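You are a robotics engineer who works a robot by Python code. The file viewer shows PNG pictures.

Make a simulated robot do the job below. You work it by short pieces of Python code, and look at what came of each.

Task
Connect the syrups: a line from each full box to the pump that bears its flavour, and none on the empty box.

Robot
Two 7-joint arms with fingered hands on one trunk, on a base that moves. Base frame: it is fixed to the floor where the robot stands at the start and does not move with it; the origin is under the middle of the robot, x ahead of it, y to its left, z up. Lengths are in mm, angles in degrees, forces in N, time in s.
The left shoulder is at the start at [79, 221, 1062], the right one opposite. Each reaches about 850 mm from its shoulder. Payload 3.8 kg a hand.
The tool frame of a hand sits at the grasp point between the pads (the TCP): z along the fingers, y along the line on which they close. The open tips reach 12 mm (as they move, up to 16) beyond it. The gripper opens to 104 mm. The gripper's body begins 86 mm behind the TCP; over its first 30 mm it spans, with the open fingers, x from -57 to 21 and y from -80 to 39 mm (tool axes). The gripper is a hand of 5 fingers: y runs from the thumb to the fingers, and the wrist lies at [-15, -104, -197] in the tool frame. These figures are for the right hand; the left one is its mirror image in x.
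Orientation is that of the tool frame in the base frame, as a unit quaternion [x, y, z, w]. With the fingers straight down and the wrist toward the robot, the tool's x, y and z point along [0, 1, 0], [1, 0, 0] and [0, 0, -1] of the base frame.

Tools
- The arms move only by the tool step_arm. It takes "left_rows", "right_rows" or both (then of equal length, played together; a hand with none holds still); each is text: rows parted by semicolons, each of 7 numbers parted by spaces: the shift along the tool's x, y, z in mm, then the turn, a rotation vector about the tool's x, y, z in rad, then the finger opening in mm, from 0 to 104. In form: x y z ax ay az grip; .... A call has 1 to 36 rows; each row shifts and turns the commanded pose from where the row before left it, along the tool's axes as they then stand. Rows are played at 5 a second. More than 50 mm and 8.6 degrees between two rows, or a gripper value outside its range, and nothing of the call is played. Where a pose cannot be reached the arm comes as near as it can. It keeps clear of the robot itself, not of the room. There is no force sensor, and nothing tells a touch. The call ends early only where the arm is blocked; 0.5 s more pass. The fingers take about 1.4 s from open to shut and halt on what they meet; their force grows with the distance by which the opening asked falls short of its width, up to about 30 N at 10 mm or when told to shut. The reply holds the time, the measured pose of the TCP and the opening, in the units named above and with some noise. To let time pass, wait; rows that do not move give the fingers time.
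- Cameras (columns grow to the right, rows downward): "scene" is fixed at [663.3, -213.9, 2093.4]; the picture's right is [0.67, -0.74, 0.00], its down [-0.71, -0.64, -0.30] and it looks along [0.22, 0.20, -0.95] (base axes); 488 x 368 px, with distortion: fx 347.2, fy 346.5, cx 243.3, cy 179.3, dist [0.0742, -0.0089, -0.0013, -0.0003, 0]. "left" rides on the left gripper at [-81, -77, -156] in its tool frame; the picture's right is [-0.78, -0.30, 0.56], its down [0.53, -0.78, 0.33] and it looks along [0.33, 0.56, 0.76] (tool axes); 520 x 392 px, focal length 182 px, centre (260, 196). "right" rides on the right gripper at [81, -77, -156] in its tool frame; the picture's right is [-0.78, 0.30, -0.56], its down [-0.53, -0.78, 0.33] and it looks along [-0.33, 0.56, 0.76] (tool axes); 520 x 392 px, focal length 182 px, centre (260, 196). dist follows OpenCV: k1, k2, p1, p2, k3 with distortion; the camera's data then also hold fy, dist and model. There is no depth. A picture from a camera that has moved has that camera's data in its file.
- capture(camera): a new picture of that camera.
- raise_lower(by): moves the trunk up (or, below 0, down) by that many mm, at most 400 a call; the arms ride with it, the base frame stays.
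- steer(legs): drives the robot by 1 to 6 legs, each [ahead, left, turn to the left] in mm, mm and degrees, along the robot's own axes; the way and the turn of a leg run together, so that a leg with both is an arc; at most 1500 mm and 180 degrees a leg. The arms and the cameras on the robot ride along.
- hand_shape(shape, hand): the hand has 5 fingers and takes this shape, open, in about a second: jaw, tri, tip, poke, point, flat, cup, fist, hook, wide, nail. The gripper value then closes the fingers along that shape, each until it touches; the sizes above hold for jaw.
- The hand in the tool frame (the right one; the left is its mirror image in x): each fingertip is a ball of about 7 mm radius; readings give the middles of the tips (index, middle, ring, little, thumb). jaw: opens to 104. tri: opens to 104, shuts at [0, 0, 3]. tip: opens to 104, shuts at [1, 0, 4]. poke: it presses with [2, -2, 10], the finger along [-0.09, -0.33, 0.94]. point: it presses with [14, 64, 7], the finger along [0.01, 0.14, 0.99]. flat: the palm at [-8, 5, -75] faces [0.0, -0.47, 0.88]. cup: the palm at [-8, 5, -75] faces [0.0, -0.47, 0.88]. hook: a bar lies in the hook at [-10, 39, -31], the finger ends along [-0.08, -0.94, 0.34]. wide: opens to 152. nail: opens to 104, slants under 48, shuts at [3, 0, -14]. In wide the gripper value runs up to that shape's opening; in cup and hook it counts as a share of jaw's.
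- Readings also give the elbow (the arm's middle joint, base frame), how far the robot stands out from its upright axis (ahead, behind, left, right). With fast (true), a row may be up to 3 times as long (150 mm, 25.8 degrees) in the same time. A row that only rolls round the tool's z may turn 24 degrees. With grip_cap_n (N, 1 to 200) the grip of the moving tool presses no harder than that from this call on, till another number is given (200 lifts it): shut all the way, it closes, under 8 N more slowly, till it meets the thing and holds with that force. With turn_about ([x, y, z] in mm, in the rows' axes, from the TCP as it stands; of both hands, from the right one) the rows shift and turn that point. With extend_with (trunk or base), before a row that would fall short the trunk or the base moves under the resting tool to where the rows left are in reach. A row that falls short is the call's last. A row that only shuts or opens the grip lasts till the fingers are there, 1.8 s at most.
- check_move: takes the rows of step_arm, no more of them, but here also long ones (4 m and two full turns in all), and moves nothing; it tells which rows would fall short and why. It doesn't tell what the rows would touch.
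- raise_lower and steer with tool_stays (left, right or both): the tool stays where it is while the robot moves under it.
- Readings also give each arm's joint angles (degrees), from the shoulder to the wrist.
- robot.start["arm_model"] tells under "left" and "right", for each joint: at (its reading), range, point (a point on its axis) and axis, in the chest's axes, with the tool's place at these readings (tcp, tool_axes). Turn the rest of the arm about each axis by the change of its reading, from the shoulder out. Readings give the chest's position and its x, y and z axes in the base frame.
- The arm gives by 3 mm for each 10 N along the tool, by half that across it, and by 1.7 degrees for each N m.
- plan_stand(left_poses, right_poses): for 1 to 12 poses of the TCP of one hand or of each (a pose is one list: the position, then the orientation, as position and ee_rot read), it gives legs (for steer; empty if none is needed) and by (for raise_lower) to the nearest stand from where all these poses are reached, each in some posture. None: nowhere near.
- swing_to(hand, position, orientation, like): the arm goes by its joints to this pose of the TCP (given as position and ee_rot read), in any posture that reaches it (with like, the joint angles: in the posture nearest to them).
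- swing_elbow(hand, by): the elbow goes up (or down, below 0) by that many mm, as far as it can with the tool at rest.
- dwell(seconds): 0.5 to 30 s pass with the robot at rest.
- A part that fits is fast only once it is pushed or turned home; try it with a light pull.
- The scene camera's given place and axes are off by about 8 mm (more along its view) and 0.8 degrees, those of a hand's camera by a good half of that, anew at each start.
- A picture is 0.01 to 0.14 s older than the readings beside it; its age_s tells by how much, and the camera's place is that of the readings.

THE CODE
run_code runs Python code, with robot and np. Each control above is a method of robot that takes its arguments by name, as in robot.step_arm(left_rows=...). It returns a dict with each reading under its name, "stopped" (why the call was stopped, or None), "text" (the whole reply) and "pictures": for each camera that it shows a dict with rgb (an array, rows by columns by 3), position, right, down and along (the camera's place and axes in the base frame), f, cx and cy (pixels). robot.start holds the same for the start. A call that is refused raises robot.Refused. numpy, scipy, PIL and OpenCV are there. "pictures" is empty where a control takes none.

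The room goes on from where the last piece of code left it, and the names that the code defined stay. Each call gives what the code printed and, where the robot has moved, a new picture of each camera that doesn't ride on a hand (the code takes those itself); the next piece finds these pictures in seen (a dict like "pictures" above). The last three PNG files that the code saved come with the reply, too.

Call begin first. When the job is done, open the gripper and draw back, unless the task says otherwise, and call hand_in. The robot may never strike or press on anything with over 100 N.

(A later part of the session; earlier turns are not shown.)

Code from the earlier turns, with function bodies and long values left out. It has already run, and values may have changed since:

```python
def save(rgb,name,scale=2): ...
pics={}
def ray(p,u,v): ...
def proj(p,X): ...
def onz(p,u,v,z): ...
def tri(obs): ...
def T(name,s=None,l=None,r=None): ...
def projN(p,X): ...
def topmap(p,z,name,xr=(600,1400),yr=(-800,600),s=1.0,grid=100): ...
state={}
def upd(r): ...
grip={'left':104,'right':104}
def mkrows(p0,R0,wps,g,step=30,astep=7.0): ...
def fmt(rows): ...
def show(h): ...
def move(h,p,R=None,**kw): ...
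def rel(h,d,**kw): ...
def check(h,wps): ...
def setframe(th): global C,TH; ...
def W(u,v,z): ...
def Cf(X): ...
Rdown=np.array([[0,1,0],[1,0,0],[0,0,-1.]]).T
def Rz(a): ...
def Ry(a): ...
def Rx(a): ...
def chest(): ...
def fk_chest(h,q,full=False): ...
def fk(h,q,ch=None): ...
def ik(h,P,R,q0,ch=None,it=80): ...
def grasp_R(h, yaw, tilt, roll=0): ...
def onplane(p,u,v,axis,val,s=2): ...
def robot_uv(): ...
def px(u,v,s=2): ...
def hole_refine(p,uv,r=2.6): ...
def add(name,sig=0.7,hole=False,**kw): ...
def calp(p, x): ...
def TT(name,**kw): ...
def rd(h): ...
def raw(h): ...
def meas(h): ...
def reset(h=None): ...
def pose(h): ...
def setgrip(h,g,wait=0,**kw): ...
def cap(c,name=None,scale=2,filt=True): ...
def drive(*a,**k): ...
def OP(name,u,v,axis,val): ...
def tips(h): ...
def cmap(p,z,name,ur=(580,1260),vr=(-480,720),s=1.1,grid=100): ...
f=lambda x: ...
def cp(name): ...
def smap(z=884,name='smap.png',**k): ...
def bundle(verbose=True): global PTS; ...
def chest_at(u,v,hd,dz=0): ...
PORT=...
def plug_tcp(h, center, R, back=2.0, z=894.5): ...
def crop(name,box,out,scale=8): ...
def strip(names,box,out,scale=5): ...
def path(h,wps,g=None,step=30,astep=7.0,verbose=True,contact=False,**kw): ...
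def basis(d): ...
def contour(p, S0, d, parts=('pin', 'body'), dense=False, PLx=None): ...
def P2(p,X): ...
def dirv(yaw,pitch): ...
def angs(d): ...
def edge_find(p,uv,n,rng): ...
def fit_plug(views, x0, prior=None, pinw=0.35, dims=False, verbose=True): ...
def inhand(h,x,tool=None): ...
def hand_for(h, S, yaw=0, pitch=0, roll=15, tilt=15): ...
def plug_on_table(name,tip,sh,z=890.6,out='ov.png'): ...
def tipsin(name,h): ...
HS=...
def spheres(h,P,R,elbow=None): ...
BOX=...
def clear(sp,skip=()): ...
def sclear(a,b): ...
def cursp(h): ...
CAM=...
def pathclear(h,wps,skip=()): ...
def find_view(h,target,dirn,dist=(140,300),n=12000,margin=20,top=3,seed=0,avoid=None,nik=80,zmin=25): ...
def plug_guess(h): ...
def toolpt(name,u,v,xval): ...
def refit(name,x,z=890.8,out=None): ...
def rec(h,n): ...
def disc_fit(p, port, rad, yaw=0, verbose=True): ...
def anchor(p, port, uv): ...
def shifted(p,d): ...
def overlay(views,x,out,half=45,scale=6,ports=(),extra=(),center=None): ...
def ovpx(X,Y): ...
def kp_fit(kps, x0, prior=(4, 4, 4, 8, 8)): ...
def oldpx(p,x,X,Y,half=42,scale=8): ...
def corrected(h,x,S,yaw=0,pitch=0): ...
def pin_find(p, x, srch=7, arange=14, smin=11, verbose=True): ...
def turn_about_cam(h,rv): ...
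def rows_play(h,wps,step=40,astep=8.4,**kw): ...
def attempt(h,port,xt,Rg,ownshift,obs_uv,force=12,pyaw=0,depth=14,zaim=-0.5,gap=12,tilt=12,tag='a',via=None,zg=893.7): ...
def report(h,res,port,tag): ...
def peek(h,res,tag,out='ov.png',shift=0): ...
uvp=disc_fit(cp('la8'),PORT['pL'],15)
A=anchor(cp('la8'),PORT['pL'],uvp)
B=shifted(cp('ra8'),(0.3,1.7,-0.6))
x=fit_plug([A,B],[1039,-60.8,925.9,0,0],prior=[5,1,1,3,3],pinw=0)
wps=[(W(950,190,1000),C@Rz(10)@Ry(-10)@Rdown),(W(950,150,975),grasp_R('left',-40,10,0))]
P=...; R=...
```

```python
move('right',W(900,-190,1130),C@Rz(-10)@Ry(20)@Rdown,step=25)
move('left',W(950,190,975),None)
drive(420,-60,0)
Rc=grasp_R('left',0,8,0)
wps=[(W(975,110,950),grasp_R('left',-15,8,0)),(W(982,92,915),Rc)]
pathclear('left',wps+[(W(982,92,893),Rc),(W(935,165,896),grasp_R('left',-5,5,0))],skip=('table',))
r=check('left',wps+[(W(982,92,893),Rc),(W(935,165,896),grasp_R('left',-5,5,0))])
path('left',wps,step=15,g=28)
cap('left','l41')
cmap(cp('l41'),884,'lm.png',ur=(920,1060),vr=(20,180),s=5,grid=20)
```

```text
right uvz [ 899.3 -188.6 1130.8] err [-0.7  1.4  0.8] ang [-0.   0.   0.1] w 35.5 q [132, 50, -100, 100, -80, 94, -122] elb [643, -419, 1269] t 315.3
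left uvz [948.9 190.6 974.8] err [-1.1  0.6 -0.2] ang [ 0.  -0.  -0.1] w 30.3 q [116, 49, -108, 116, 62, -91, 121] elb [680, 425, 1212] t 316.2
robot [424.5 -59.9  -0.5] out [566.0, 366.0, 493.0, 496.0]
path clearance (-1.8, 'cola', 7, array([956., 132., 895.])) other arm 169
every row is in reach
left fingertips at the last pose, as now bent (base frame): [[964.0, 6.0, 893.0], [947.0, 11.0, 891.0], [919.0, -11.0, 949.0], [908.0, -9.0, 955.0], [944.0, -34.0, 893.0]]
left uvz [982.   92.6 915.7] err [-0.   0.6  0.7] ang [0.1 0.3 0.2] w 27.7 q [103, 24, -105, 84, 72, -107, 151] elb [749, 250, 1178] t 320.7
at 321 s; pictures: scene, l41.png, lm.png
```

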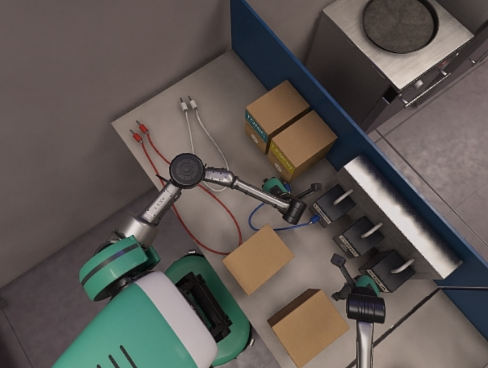

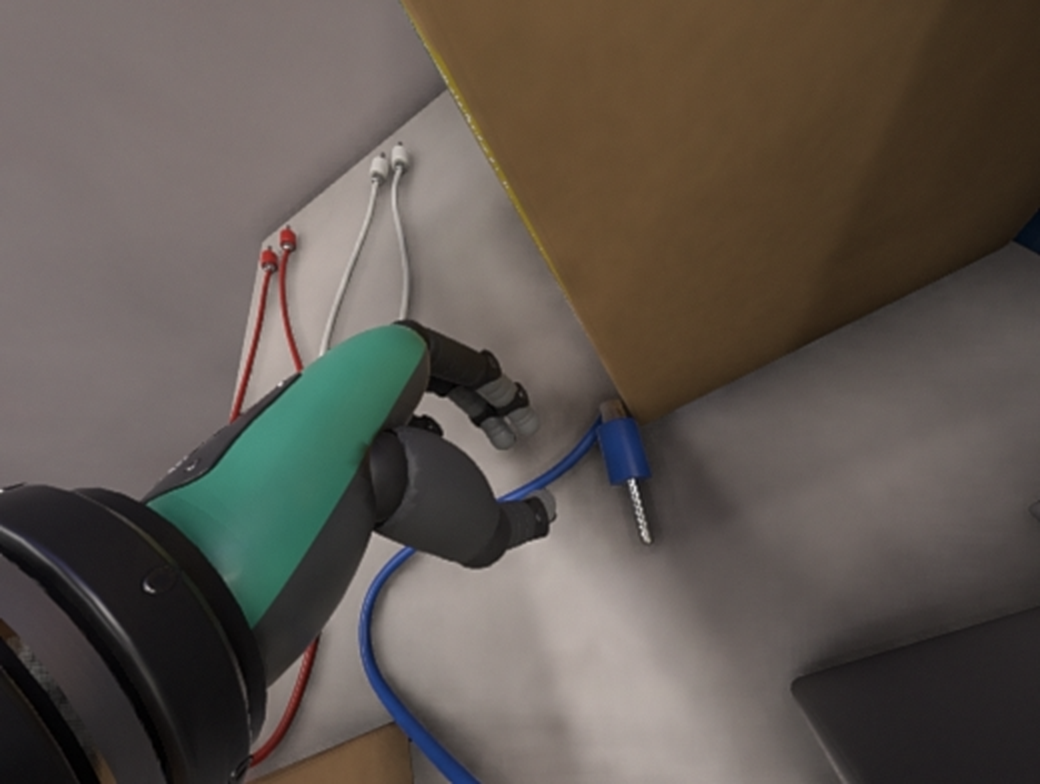

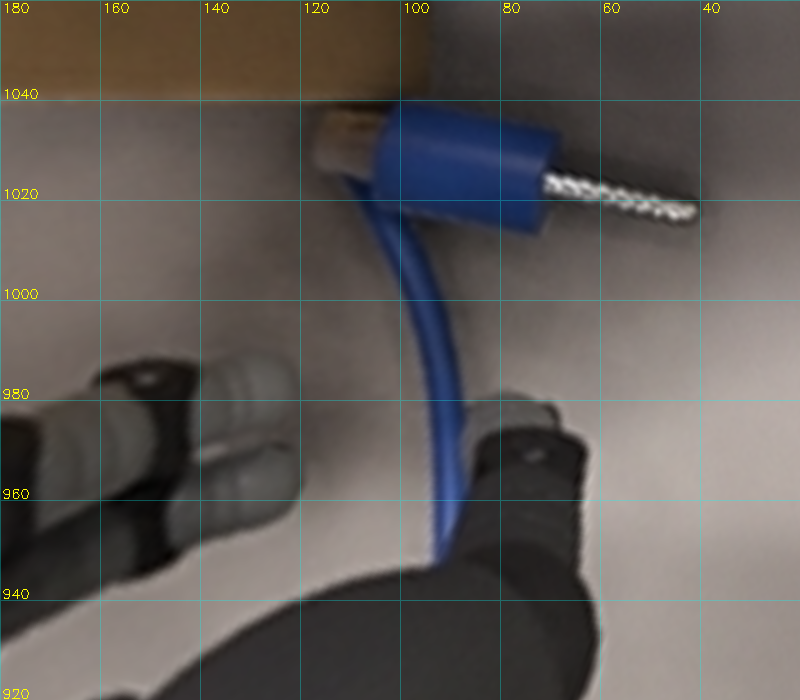

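```python
move('left',W(984,91.5,893.3),Rc,step=7,contact=True)
setgrip('left',0,grip_cap_n=6)
wps=[(W(975,100,896),Rc),(W(968,170,896),Rc),(W(905,178,895),grasp_R('left',0,5,0))]
pathclear('left',wps,skip=('table',))
path('left',wps,step=10)
cap('left','l42')
setgrip('left',26,wait=1)
path('left',[(W(915,178,945),grasp_R('left',0,8,0))],step=15)
cap('left','l43')
```

```text
left uvz [984.5  92.1 893.4] err [0.5 0.6 0.1] ang [ 0.2  0.2 -0. ] w 28.1 q [103, 24, -108, 84, 72, -104, 152] elb [758, 246, 1168] t 322.0
left width 0.0 tips [[-9.8, 5.3, 5.3], [8.0, 6.1, 5.1], [25.0, -8.1, -55.1], [36.3, -6.5, -62.0], [-0.8, -10.0, 5.5]]
path clearance (-13.2, 'lemon', 8, array([968., 170., 896.])) other arm 176
left uvz [905.5 178.1 896. ] err [0.5 0.1 1. ] ang [ 0.1 -0.1  0.1] w 0.0 q [105, 45, -110, 108, 70, -106, 154] elb [702, 343, 1177] t 327.6
left width 26.8 tips [[-7.9, 20.9, 3.9], [9.1, 20.2, 4.2], [24.5, -6.6, -55.9], [37.4, -6.9, -62.4], [0.3, -21.1, 3.2]]
left uvz [915.3 179.1 944.2] err [ 0.3  1.1 -0.8] ang [-0.1 -0.1  0.1] w 27.4 q [109, 46, -106, 110, 71, -109, 153] elb [697, 349, 1194] t 330.0
at 330 s; pictures: scene, l42.png, l43.png
```

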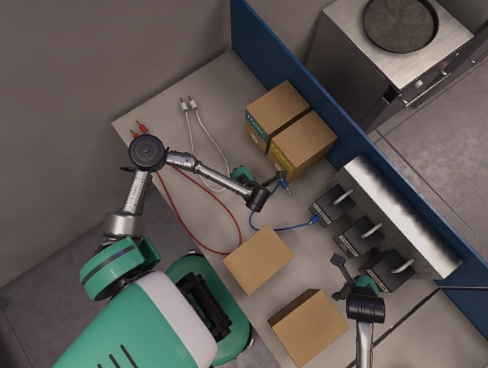

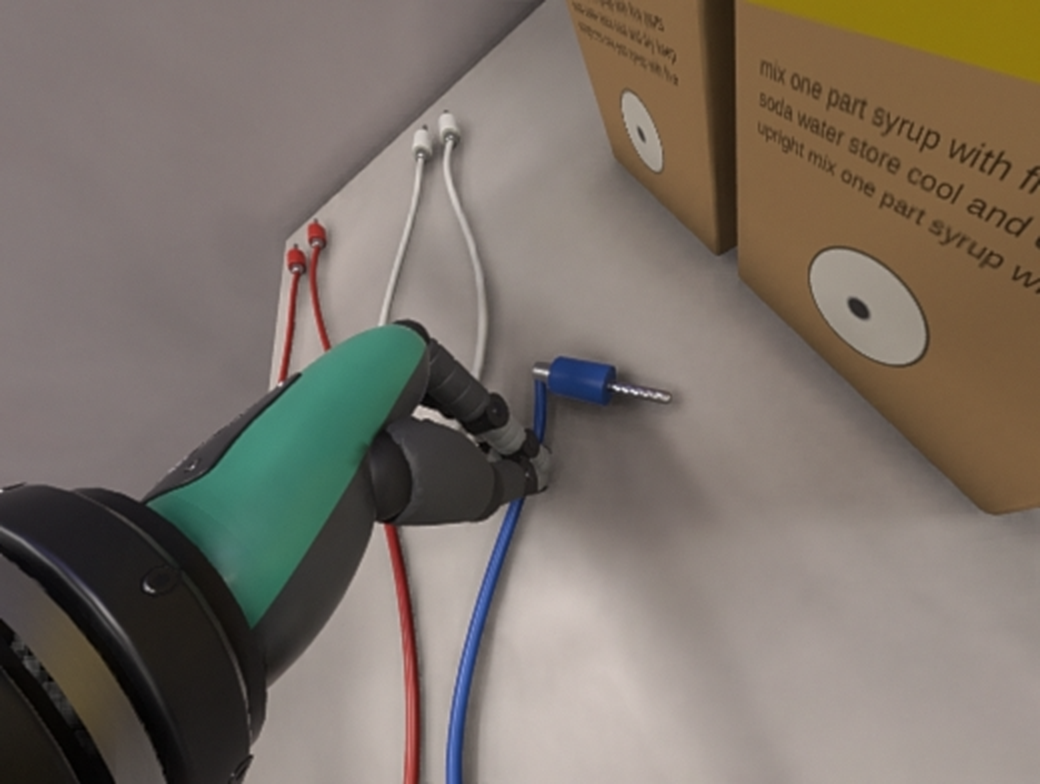

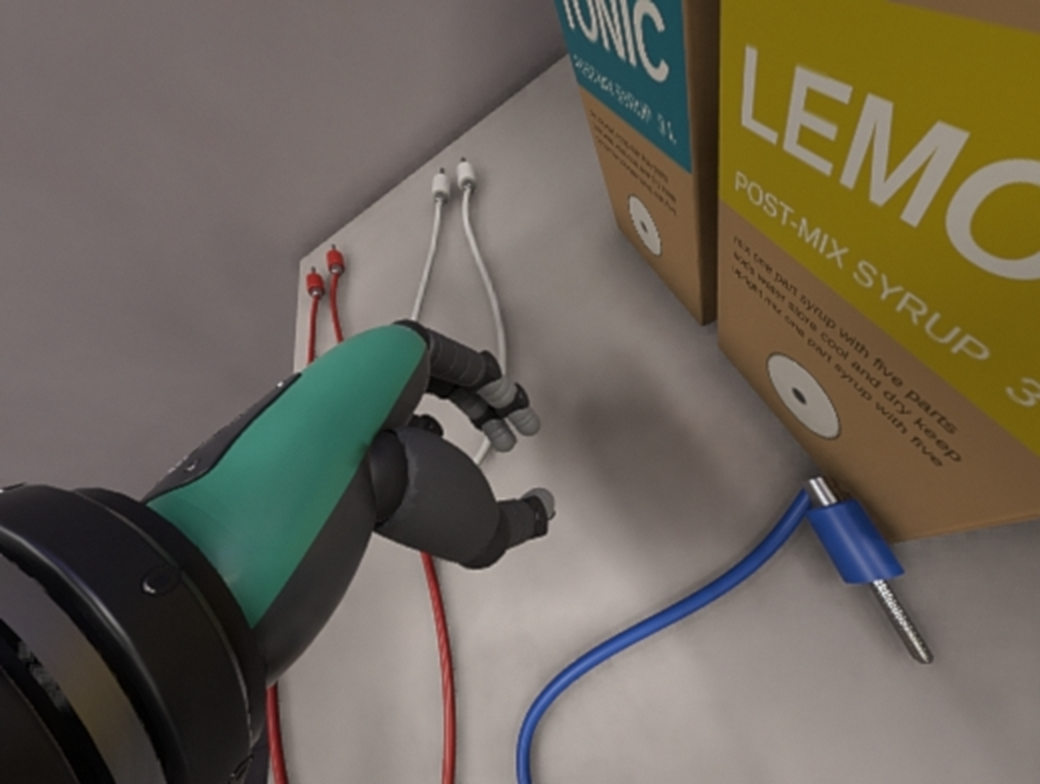

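```python
move('left',W(930,260,1010),grasp_R('left',-60,10,0),step=20)
cap('left','l44')
cmap(cp('l44'),885,'lm.png',ur=(760,1080),vr=(-80,280),s=2.5,grid=20)
Ri=grasp_R('left',0,12,0)
q,ep,ea,el=ik('left',W(1025,158,929),Ri,[101,38,-97,84,67,-98,141])
av=np.r_[spheres('left',W(1025,158,929),Ri,el),spheres('left',W(975,158,894),Ri,el)]
BOX['plug1']=(990,1040,-75,-45,880,940); BOX['leg1']=(860,1000,-65,10,880,930)
vs=find_view('right',PORT['lemon'],(-0.5,-0.8,0.3),dist=(200,400),top=6,avoid=av,n=25000,nik=200,margin=16)
for yaw in (0,-15,-25):
  for pit in (-15,-25):
    R=C@Rz(yaw)@Ry(pit)@Rdown
    for P in (W(870,60,892),W(825,80,892)):
        q,ep,ea,el=ik('right',P,R,state['right_joint angles']); print(yaw,pit,Cf(P),q.round(),round(ep,1),Cf(el),clear(spheres('right',P,R,el),skip=('table','leg1')))
```

```text
left uvz [ 929.4  259.4 1010.4] err [-0.6 -0.6  0.4] ang [ 0.1 -0.2 -0.1] w 27.4 q [121, 81, -106, 122, 63, -74, 78] elb [550, 443, 1175] t 332.9
0 score 2.8 tcp [1028.1  -82.3 1077.1] z [ 65.  -6. -75.] turn 76 cam [ 843.3  -56.2 1121.6] px (182, -97) q [ 114.   38. -103.  112. -152.   51. -122.] elb [ 707.6 -445.8 1215.5] (25.6, 'cola', 8) 44
1 score 2.86 tcp [ 946.5 -115.8  954.1] z [-12.   5. -99.] turn 50 cam [ 855.3 -107.8 1122.8] px (41, -139) q [ 101.   43.  -94.  103.  -95.   54. -155.] elb [ 700.3 -466.3 1165.7] (21.0, 'plug1', 1) 95
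2 score 2.98 tcp [1045.3  -51.5 1126.4] z [ 67.  64. -36.] turn 123 cam [ 897.6 -165.3 1080.9] px (190, 5) q [  96.   44.  -93.   92. -146.  -22. -158.] elb [ 698.2 -469.2 1148. ] (20.9, 'cola', 8) 43
3 score 3.07 tcp [1069.1  -11.6 1083. ] z [ 54.  39. -74.] turn 73 cam [ 891.2  -34.1 1151.3] px (178, 45) q [  91.   32.  -82.   97. -155.   34. -115.] elb [ 729.8 -419.4 1130. ] (23.2, 'empty', 14) 27
4 score 3.08 tcp [ 966.3 -100.5  990. ] z [  7. -21. -97.] turn 60 cam [ 843.6  -67.  1133.7] px (27, -138) q [ 112.   34. -100.  100. -100.   60. -159.] elb [ 721.2 -425.2 1212.2] (21.2, 'pL', 1) 53
5 score 3.1 tcp [1008.5  -82.2 1067.9] z [ 60.  -7. -80.] turn 78 cam [ 825.5  -69.8 1124.5] px (126, -95) q [ 117.   40. -104.  114. -141.   47. -133.] elb [ 700.3 -451.3 1227.4] (28.5, 'cola', 8) 38
0 -15 [870.  60. 892.] [ 113.   -4. -117.  105. -132.   81.  -58.] 0.0 [ 753.4 -239.3 1217.8] (-17.0, 'cola', 7)
0 -15 [825.  80. 892.] [ 114.  -10. -116.  107. -129.   85.  -53.] 0.0 [ 745.5 -208.8 1223.5] (-9.6, 'cola', 10)
0 -25 [870.  60. 892.] [ 115.  -10. -122.  107. -139.   86.  -49.] 0.0 [ 747.  -213.6 1222.9] (-30.0, 'cola', 10)
0 -25 [825.  80. 892.] [ 115.  -16. -120.  108. -135.   91.  -45.] 0.0 [ 737.3 -183.2 1223.2] (-7.4, 'cola', 10)
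-15 -15 [870.  60. 892.] [ 112.  -12. -116.   97. -122.   90.  -51.] 0.0 [ 746.4 -203.2 1212.8] (-8.8, 'cola', 2)
-15 -15 [825.  80. 892.] [ 113.  -17. -115.   99. -119.   94.  -46.] 0.0 [ 736.4 -176.2 1215.6] (11.0, 'cola', 2)
-15 -25 [870.  60. 892.] [ 112.  -17. -120.   97. -128.   96.  -45.] 0.0 [ 739.1 -179.1 1208.6] (-8.7, 'cola', 11)
-15 -25 [825.  80. 892.] [ 112.  -22. -118.   98. -125.  101.  -42.] 0.6 [ 728.3 -153.6 1205.7] (-4.5, 'cola', 11)
-25 -15 [870.  60. 892.] [ 111.  -16. -116.   90. -117.   95.  -47.] 0.0 [ 740.9 -182.2 1205.4] (-9.0, 'cola', 2)
-25 -15 [825.  80. 892.] [ 112.  -21. -114.   92. -113.   99.  -43.] 0.0 [ 729.8 -157.4 1207.4] (11.0, 'cola', 2)
-25 -25 [870.  60. 892.] [ 110.  -21. -119.   89. -122.  101.  -43.] 0.0 [ 732.6 -158.9 1196.3] (-5.8, 'cola', 11)
-25 -25 [825.  80. 892.] [ 104.  -22. -114.   90. -125.  110.  -43.] 13.4 [ 732.5 -152.9 1171.3] (-2.1, 'cola', 12)
at 333 s; pictures: scene, l44.png, lm.png
```

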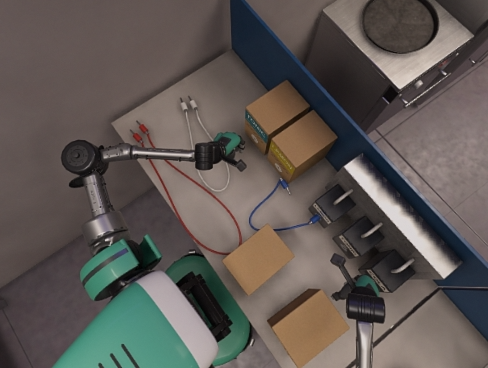

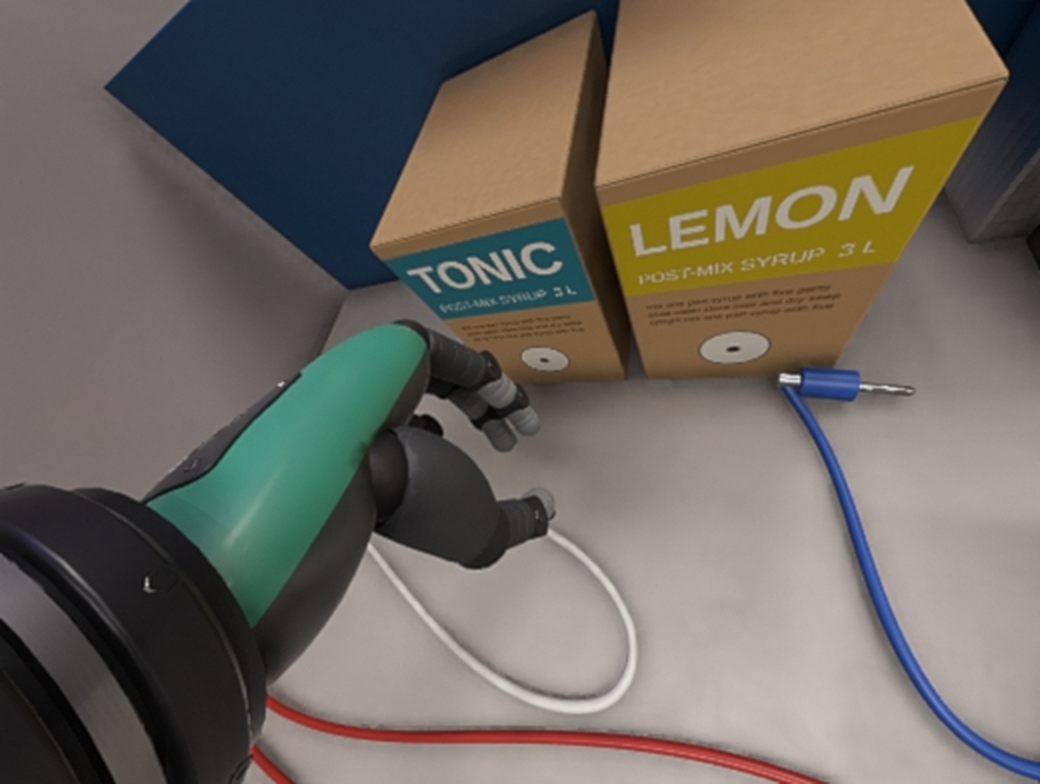

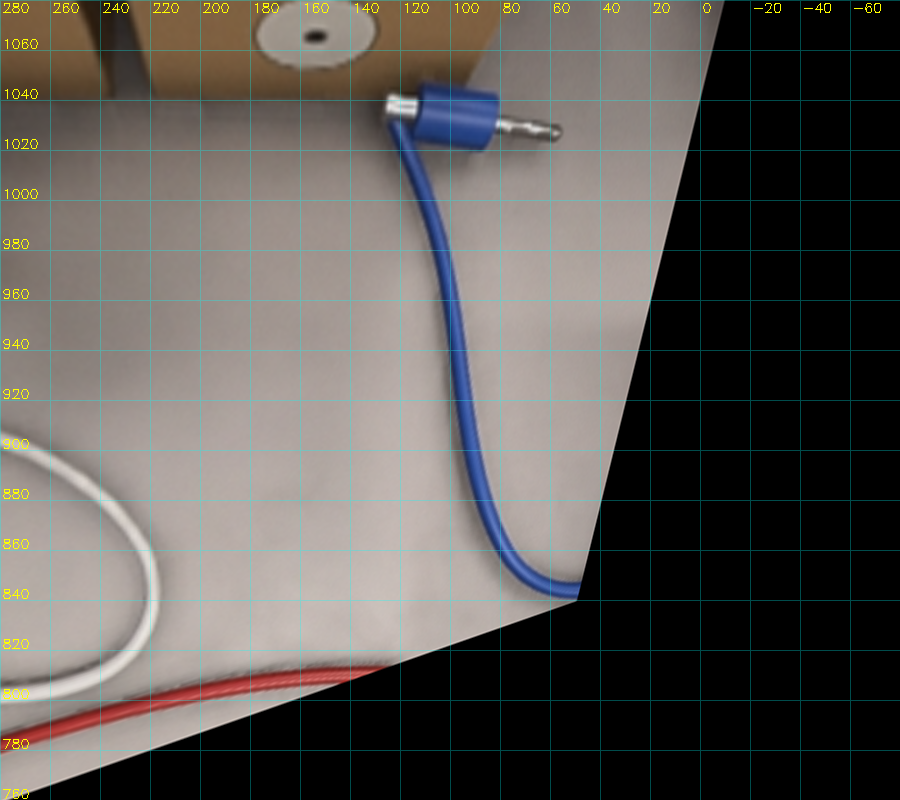

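```python
def thumb_pose(h,uv,yaw,tilt,op,z):
    R=grasp_R(h,yaw,tilt,0); P=W(uv[0],uv[1],0)-R@np.array([0,-(op/2+7),3.]); P[2]=z; return P,R
def safe_path(h,wps,minc=0,skip=('table',),**kw):
    c=pathclear(h,wps,skip=skip)
    if c<minc: raise Exception('too tight')
    p0,R0=pose(h); r=robot.check_move(**{h+'_rows':fmt(mkrows(p0,R0,wps,grip[h],step=150,astep=30))})
    if 'every row' not in r['text']: print(r['text'][:500]); raise Exception('out of reach')
    return path(h,wps,**kw)
SK=('table','plug1','leg1')
wps=[(W(965,150,960),grasp_R('left',-30,10,0)),thumb_pose('left',(998,93),-8,10,26,945),thumb_pose('left',(998,93),-8,10,26,910)]
safe_path('left',wps,skip=SK,g=26,step=15)
cap('left','l45')
print(tips('left'))
cmap(cp('l45'),885,'lm.png',ur=(920,1060),vr=(20,180),s=5,grid=20)
```

```text
path clearance (16.9, 'lemon', 1, array([1000.,  113.,  945.])) other arm 174
left uvz [1000.3  113.   909. ] err [ 0.1  0.1 -1. ] ang [-0.3  0.2 -0.2] w 27.4 q [104, 29, -108, 88, 67, -100, 145] elb [743, 273, 1179] t 337.2
[[1012.4  131.2  907.2]
 [ 995.   134.1  903.7]
 [ 966.   111.3  960.4]
 [ 953.8  112.3  964.9]
 [ 997.6   92.   906.3]]
at 337 s; pictures: scene, l45.png, lm.png
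```

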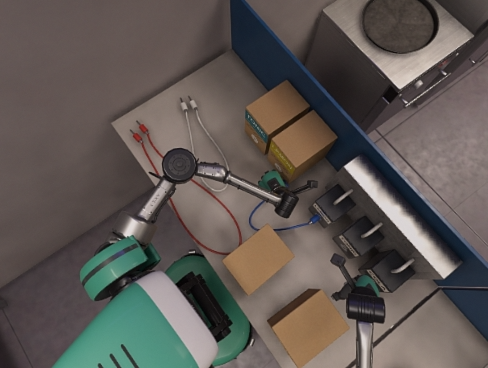

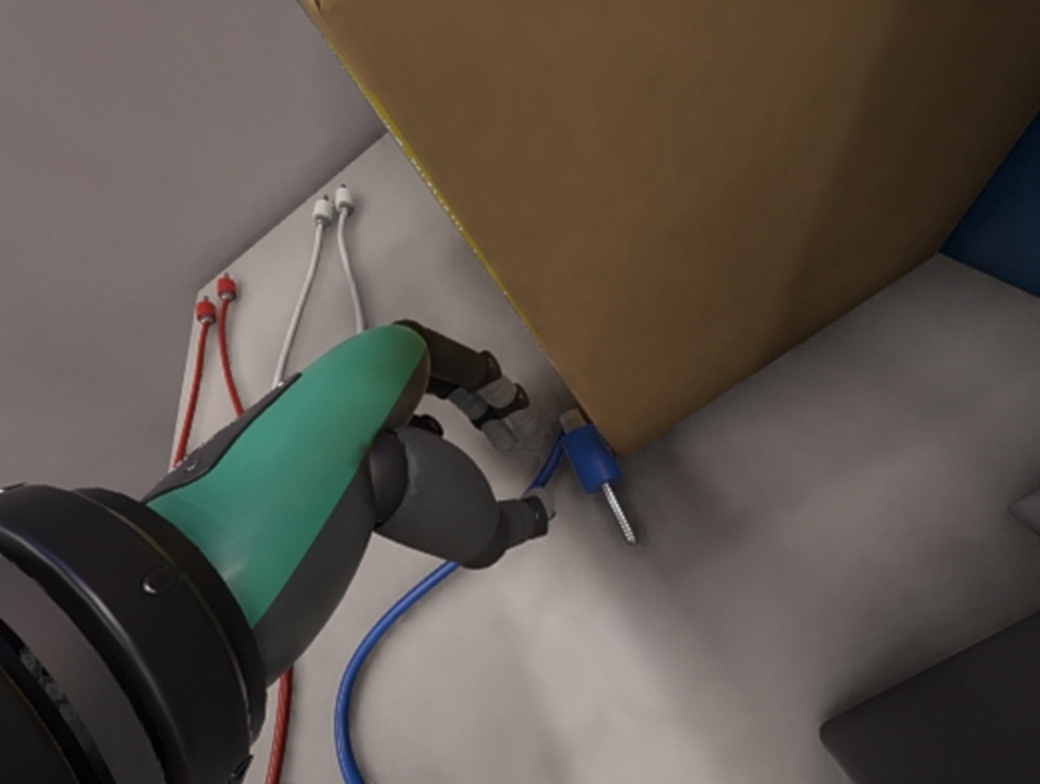

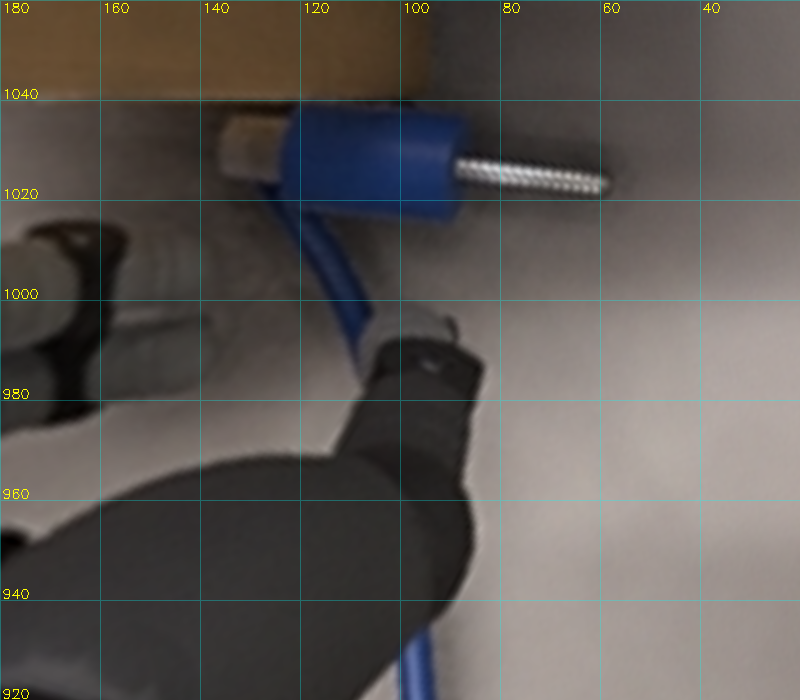

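```python
def thumb_pose(h,uv,yaw,tilt,op,z,roll=0):
    R=grasp_R(h,yaw,tilt,roll); P=W(uv[0],uv[1],0)-R@np.array([0,-(op/2+7),3.]); P[2]=z; return P,R
wps=[thumb_pose('left',(998,93),-8,10,26,893.6,-3),thumb_pose('left',(984,125),-22,10,26,893.6,-3),thumb_pose('left',(955,172),-30,10,26,893.6,-3),thumb_pose('left',(935,192),-30,10,26,893.6,-3)]
safe_path('left',wps,skip=SK,step=7,astep=4,contact=True)
cap('left','l46')
cmap(cp('l46'),888,'lm.png',ur=(880,1060),vr=(100,280),s=5,grid=20)
print(tips('left'))
```

```text
path clearance (-0.6, 'cola', 7, array([994., 132., 894.])) other arm 195
Traceback (most recent call last):
  File "code79", line 5, in <module>
    safe_path('left',wps,skip=SK,step=7,astep=4,contact=True)
    ~~~~~~~~~^^^^^^^^^^^^^^^^^^^^^^^^^^^^^^^^^^^^^^^^^^^^^^^^
  File "code78", line 6, in safe_path
    if c<minc: raise Exception('too tight')
               ^^^^^^^^^^^^^^^^^^^^^^^^^^^^
Exception: too tight
at 337 s; pictures: none, as the robot has not moved
```

```python
wps=[thumb_pose('left',(998,93),-8,10,26,893.6,-3),thumb_pose('left',(988,125),-16,10,26,893.6,-3),thumb_pose('left',(975,148),-27,10,26,893.6,-3),thumb_pose('left',(955,172),-30,10,26,893.6,-3),thumb_pose('left',(935,192),-30,10,26,893.6,-3)]
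safe_path('left',wps,skip=SK,step=7,astep=4,contact=True)
cap('left','l46')
cmap(cp('l46'),888,'lm.png',ur=(880,1060),vr=(100,280),s=5,grid=20)
print(tips('left'))
```

```text
path clearance (3.5, 'cola', 7, array([996., 133., 894.])) other arm 195
left uvz [944.2 208.5 894.5] err [-0.2 -1.   0.9] ang [0.  0.2 0.1] w 27.3 q [111, 57, -118, 116, 50, -87, 129] elb [660, 387, 1184] t 342.1
[[962.1 220.6 891.8]
 [947.6 231.3 888.9]
 [910.5 218.3 944. ]
 [899.5 223.6 948.5]
 [934.9 191.  890.3]]
at 342 s; pictures: scene, l46.png, lm.png
```

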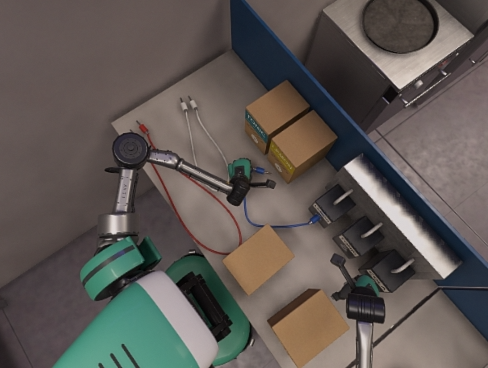

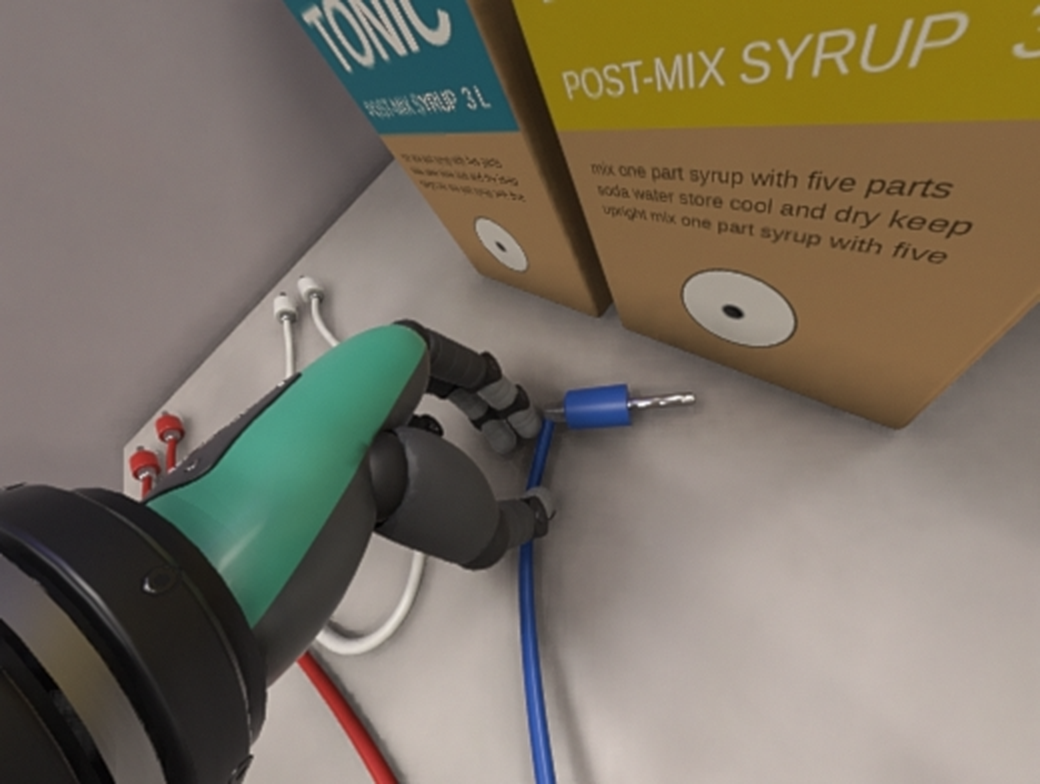

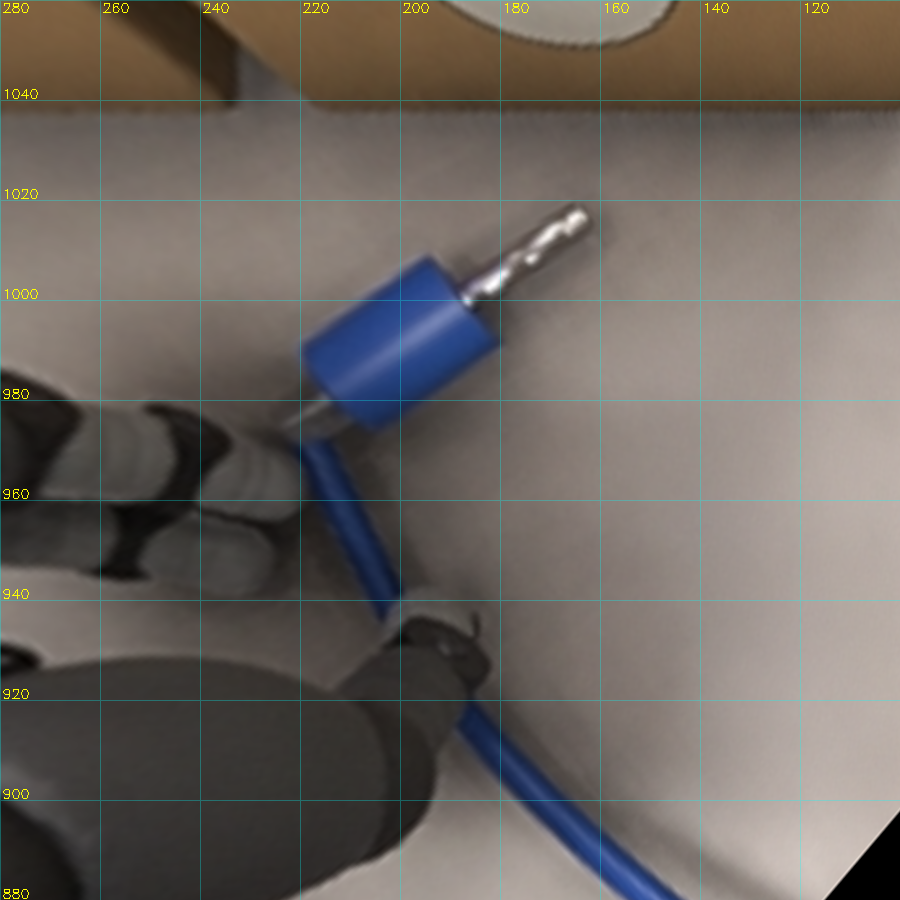

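```python
wps=[(*thumb_pose('left',(925,197),-35,10,42,893.8,-3),42),(*thumb_pose('left',(935,221),-42,10,42,893.8,-3),42)]
safe_path('left',wps,skip=SK,step=5,astep=3,contact=True)
cap('left','l47')
cmap(cp('l47'),889,'lm.png',ur=(870,1050),vr=(130,310),s=5,grid=20)
print(tips('left'))
```

```text
path clearance (43.9, 'tonic', 1, array([953., 242., 894.])) other arm 304
left uvz [952.8 243.5 894.9] err [-0.4  1.5  1.1] ang [0.2 0.  0.2] w 41.0 q [114, 66, -121, 118, 46, -75, 114] elb [619, 413, 1180] t 344.7
[[978.3 256.5 892.1]
 [966.6 268.9 889.1]
 [922.2 259.  943.3]
 [912.2 265.2 948.7]
 [935.4 220.6 890. ]]
at 345 s; pictures: scene, l47.png, lm.png
```

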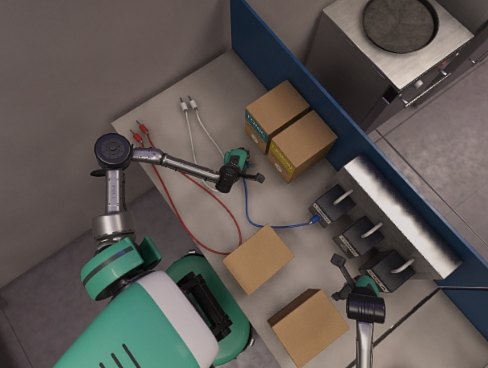

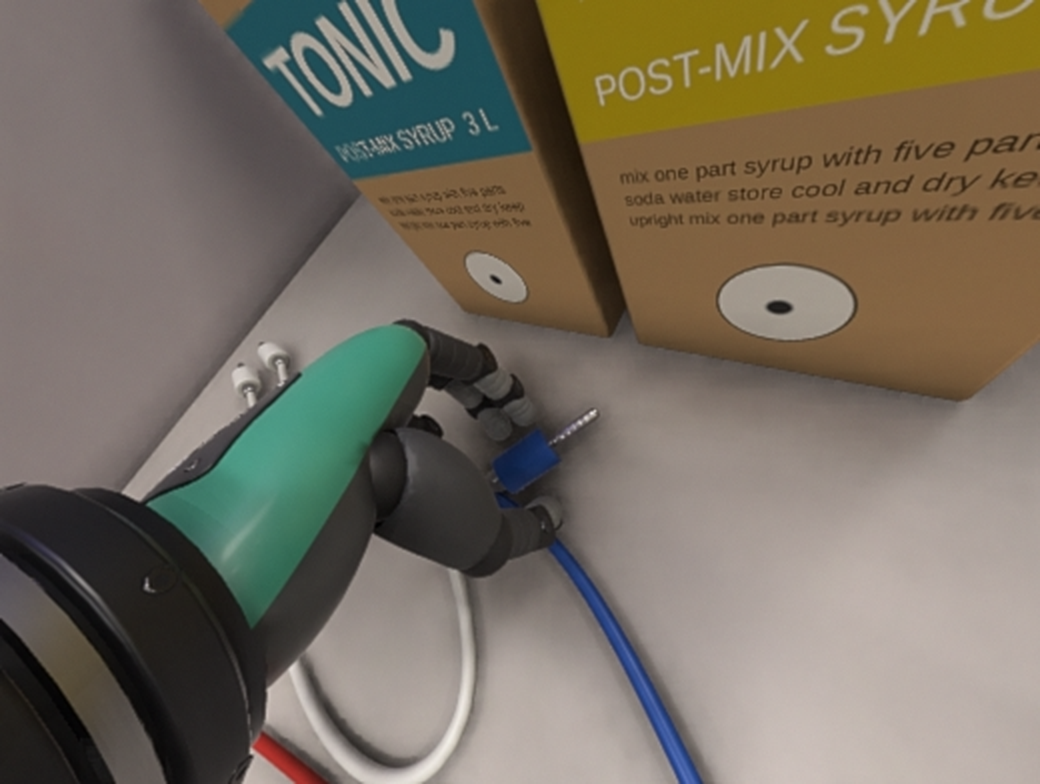

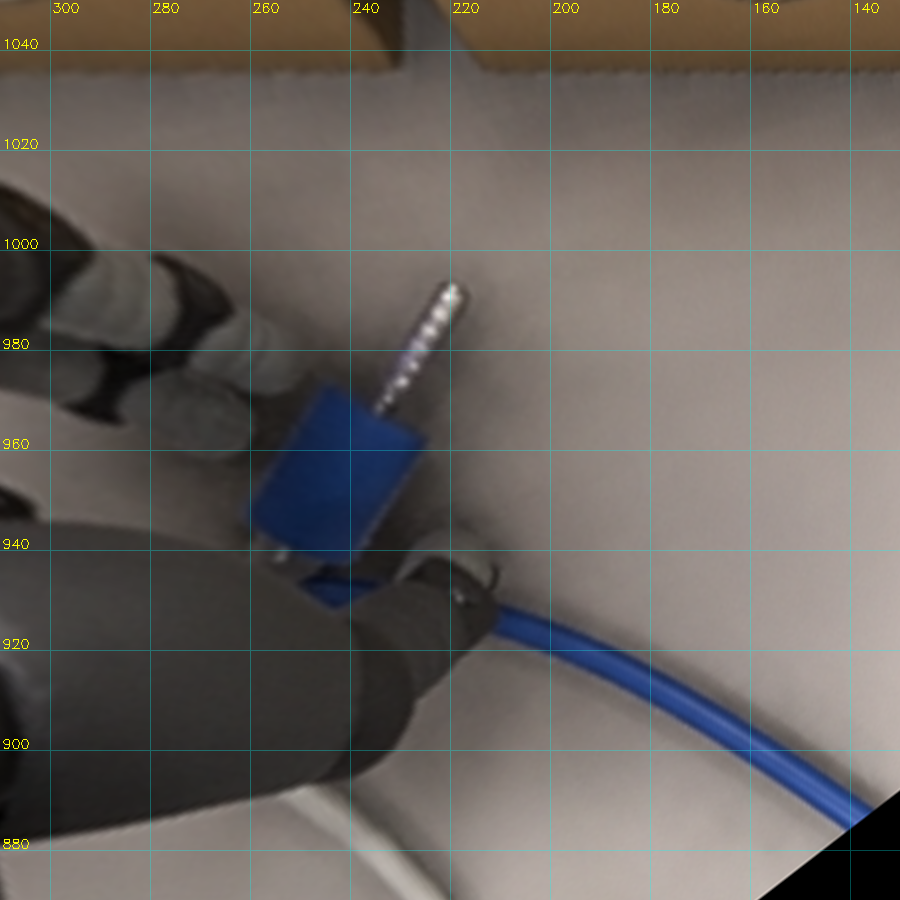

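```python
wps=[(*thumb_pose('left',(935,226),-48,12,42,893.9,-2),42)]
safe_path('left',wps,skip=SK,step=5,astep=3,contact=True)
p,R=pose('left')
# close while keeping the thumb's way short
path('left',[(*thumb_pose('left',(938,230),-48,12,26,893.9,-1),26)],step=3,contact=True,grip_cap_n=5)
setgrip('left',0,grip_cap_n=5)
cap('left','l48')
cmap(cp('l48'),891,'lm.png',ur=(870,1050),vr=(130,310),s=5,grid=20)
print(tips('left'))
```

```text
path clearance (38.9, 'tonic', 1, array([955., 245., 894.])) other arm 350
left uvz [953.9 246.4 895.5] err [-1.4  1.3  1.6] ang [ 0.2  0.2 -0. ] w 44.0 q [114, 70, -121, 118, 45, -68, 107] elb [598, 425, 1173] t 346.1
left uvz [951.5 244.6 895.8] err [-0.9  0.7  1.9] ang [0.1 0.  0. ] w 33.5 q [114, 71, -121, 118, 46, -68, 107] elb [599, 427, 1172] t 347.0
left width 27.1 tips [[-8.8, 20.1, 3.9], [9.1, 19.1, 4.6], [25.2, -6.6, -61.6], [37.7, -6.1, -65.6], [-1.9, -21.8, 3.4]]
[[973.7 250.3 892.3]
 [961.4 262.6 887.8]
 [921.7 266.6 948.8]
 [913.3 276.6 950.1]
 [938.  227.4 890.6]]
at 348 s; pictures: scene, l48.png, lm.png
```

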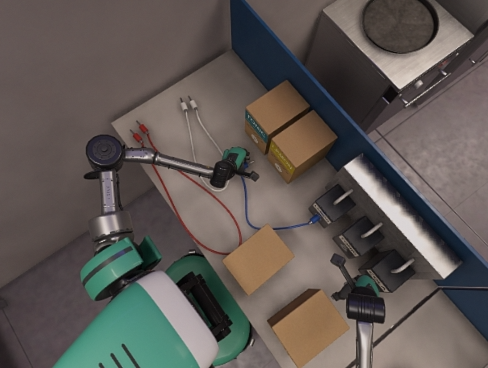

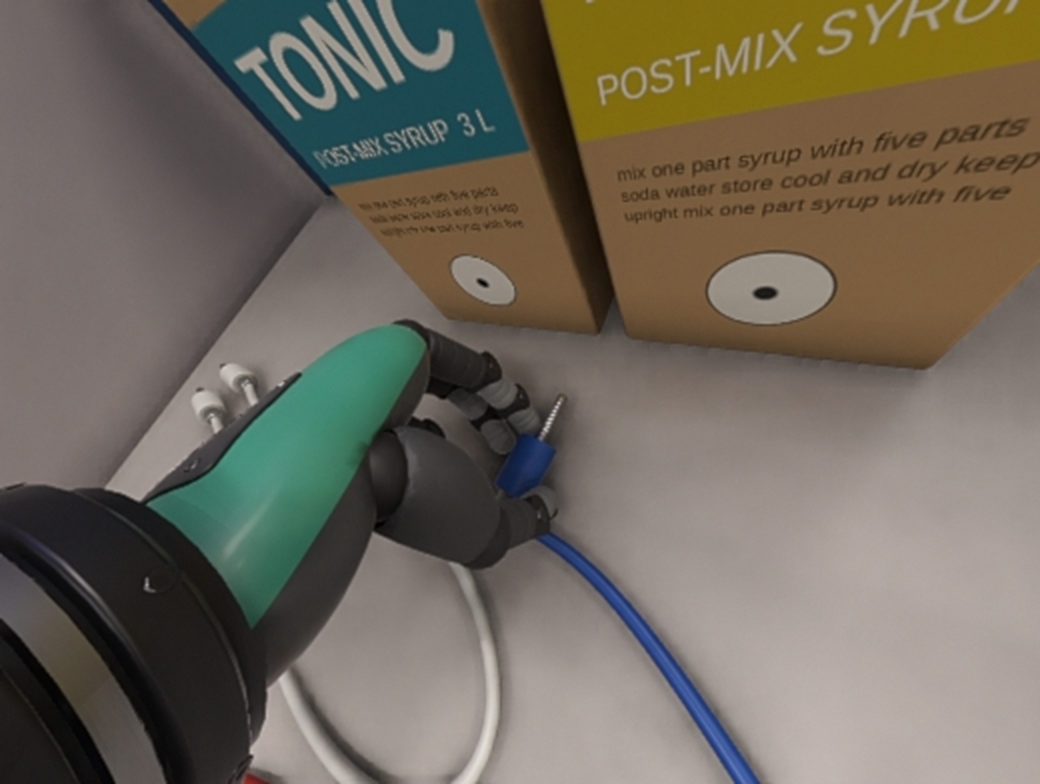

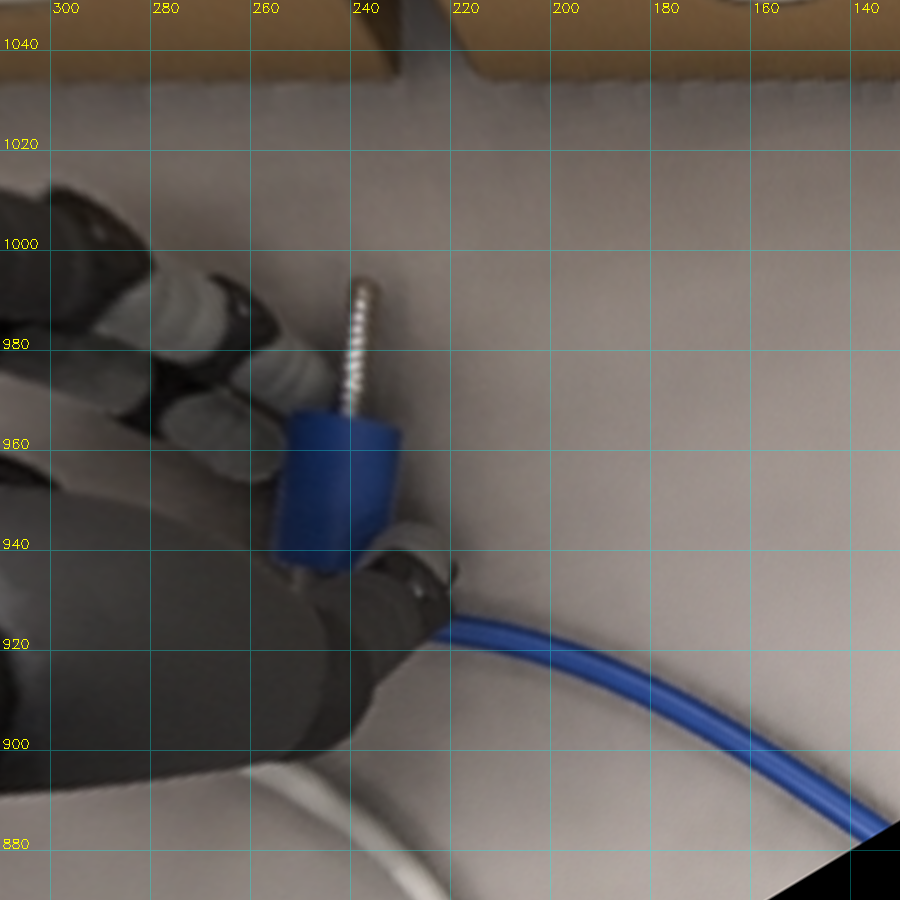

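```python
HS[8,3]=23
path('left',[(*thumb_pose('left',(938,227.5),-48,12,32,894.4,-1),32)],contact=True,verbose=False)
wps=[(*thumb_pose('left',(938,227),-28,12,32,894.4,-1),32),(*thumb_pose('left',(938.5,226.5),-8,12,28,894.4,-1),28)]
safe_path('left',wps,skip=SK,step=5,astep=5,contact=True)
cap('left','l49')
path('left',[(*thumb_pose('left',(939,227.5),-8,12,21,894.4,-1),21)],contact=True,verbose=False)
setgrip('left',0,grip_cap_n=4)
cap('left','l50')
cmap(cp('l50'),891,'lm.png',ur=(870,1050),vr=(130,310),s=5,grid=20)
print(tips('left'))
```

```text
path clearance (40.8, 'tonic', 1, array([954., 244., 894.])) other arm 313
left uvz [940.9 246.5 896.2] err [ 0.1 -0.8  1.8] ang [ 0.1  0.1 -0.3] w 27.8 q [110, 56, -117, 111, 58, -94, 144] elb [662, 381, 1185] t 351.3
left width 24.8 tips [[-8.9, 17.9, 2.9], [8.9, 18.7, 3.2], [25.4, -6.9, -60.3], [36.8, -6.9, -65.8], [-0.9, -17.2, 2.8]]
[[952.5 261.3 893.7]
 [935.5 264.6 889.7]
 [902.7 242.3 948. ]
 [890.5 244.  951. ]
 [939.9 227.7 891.5]]
at 353 s; pictures: scene, l49.png, l50.png, lm.png
```

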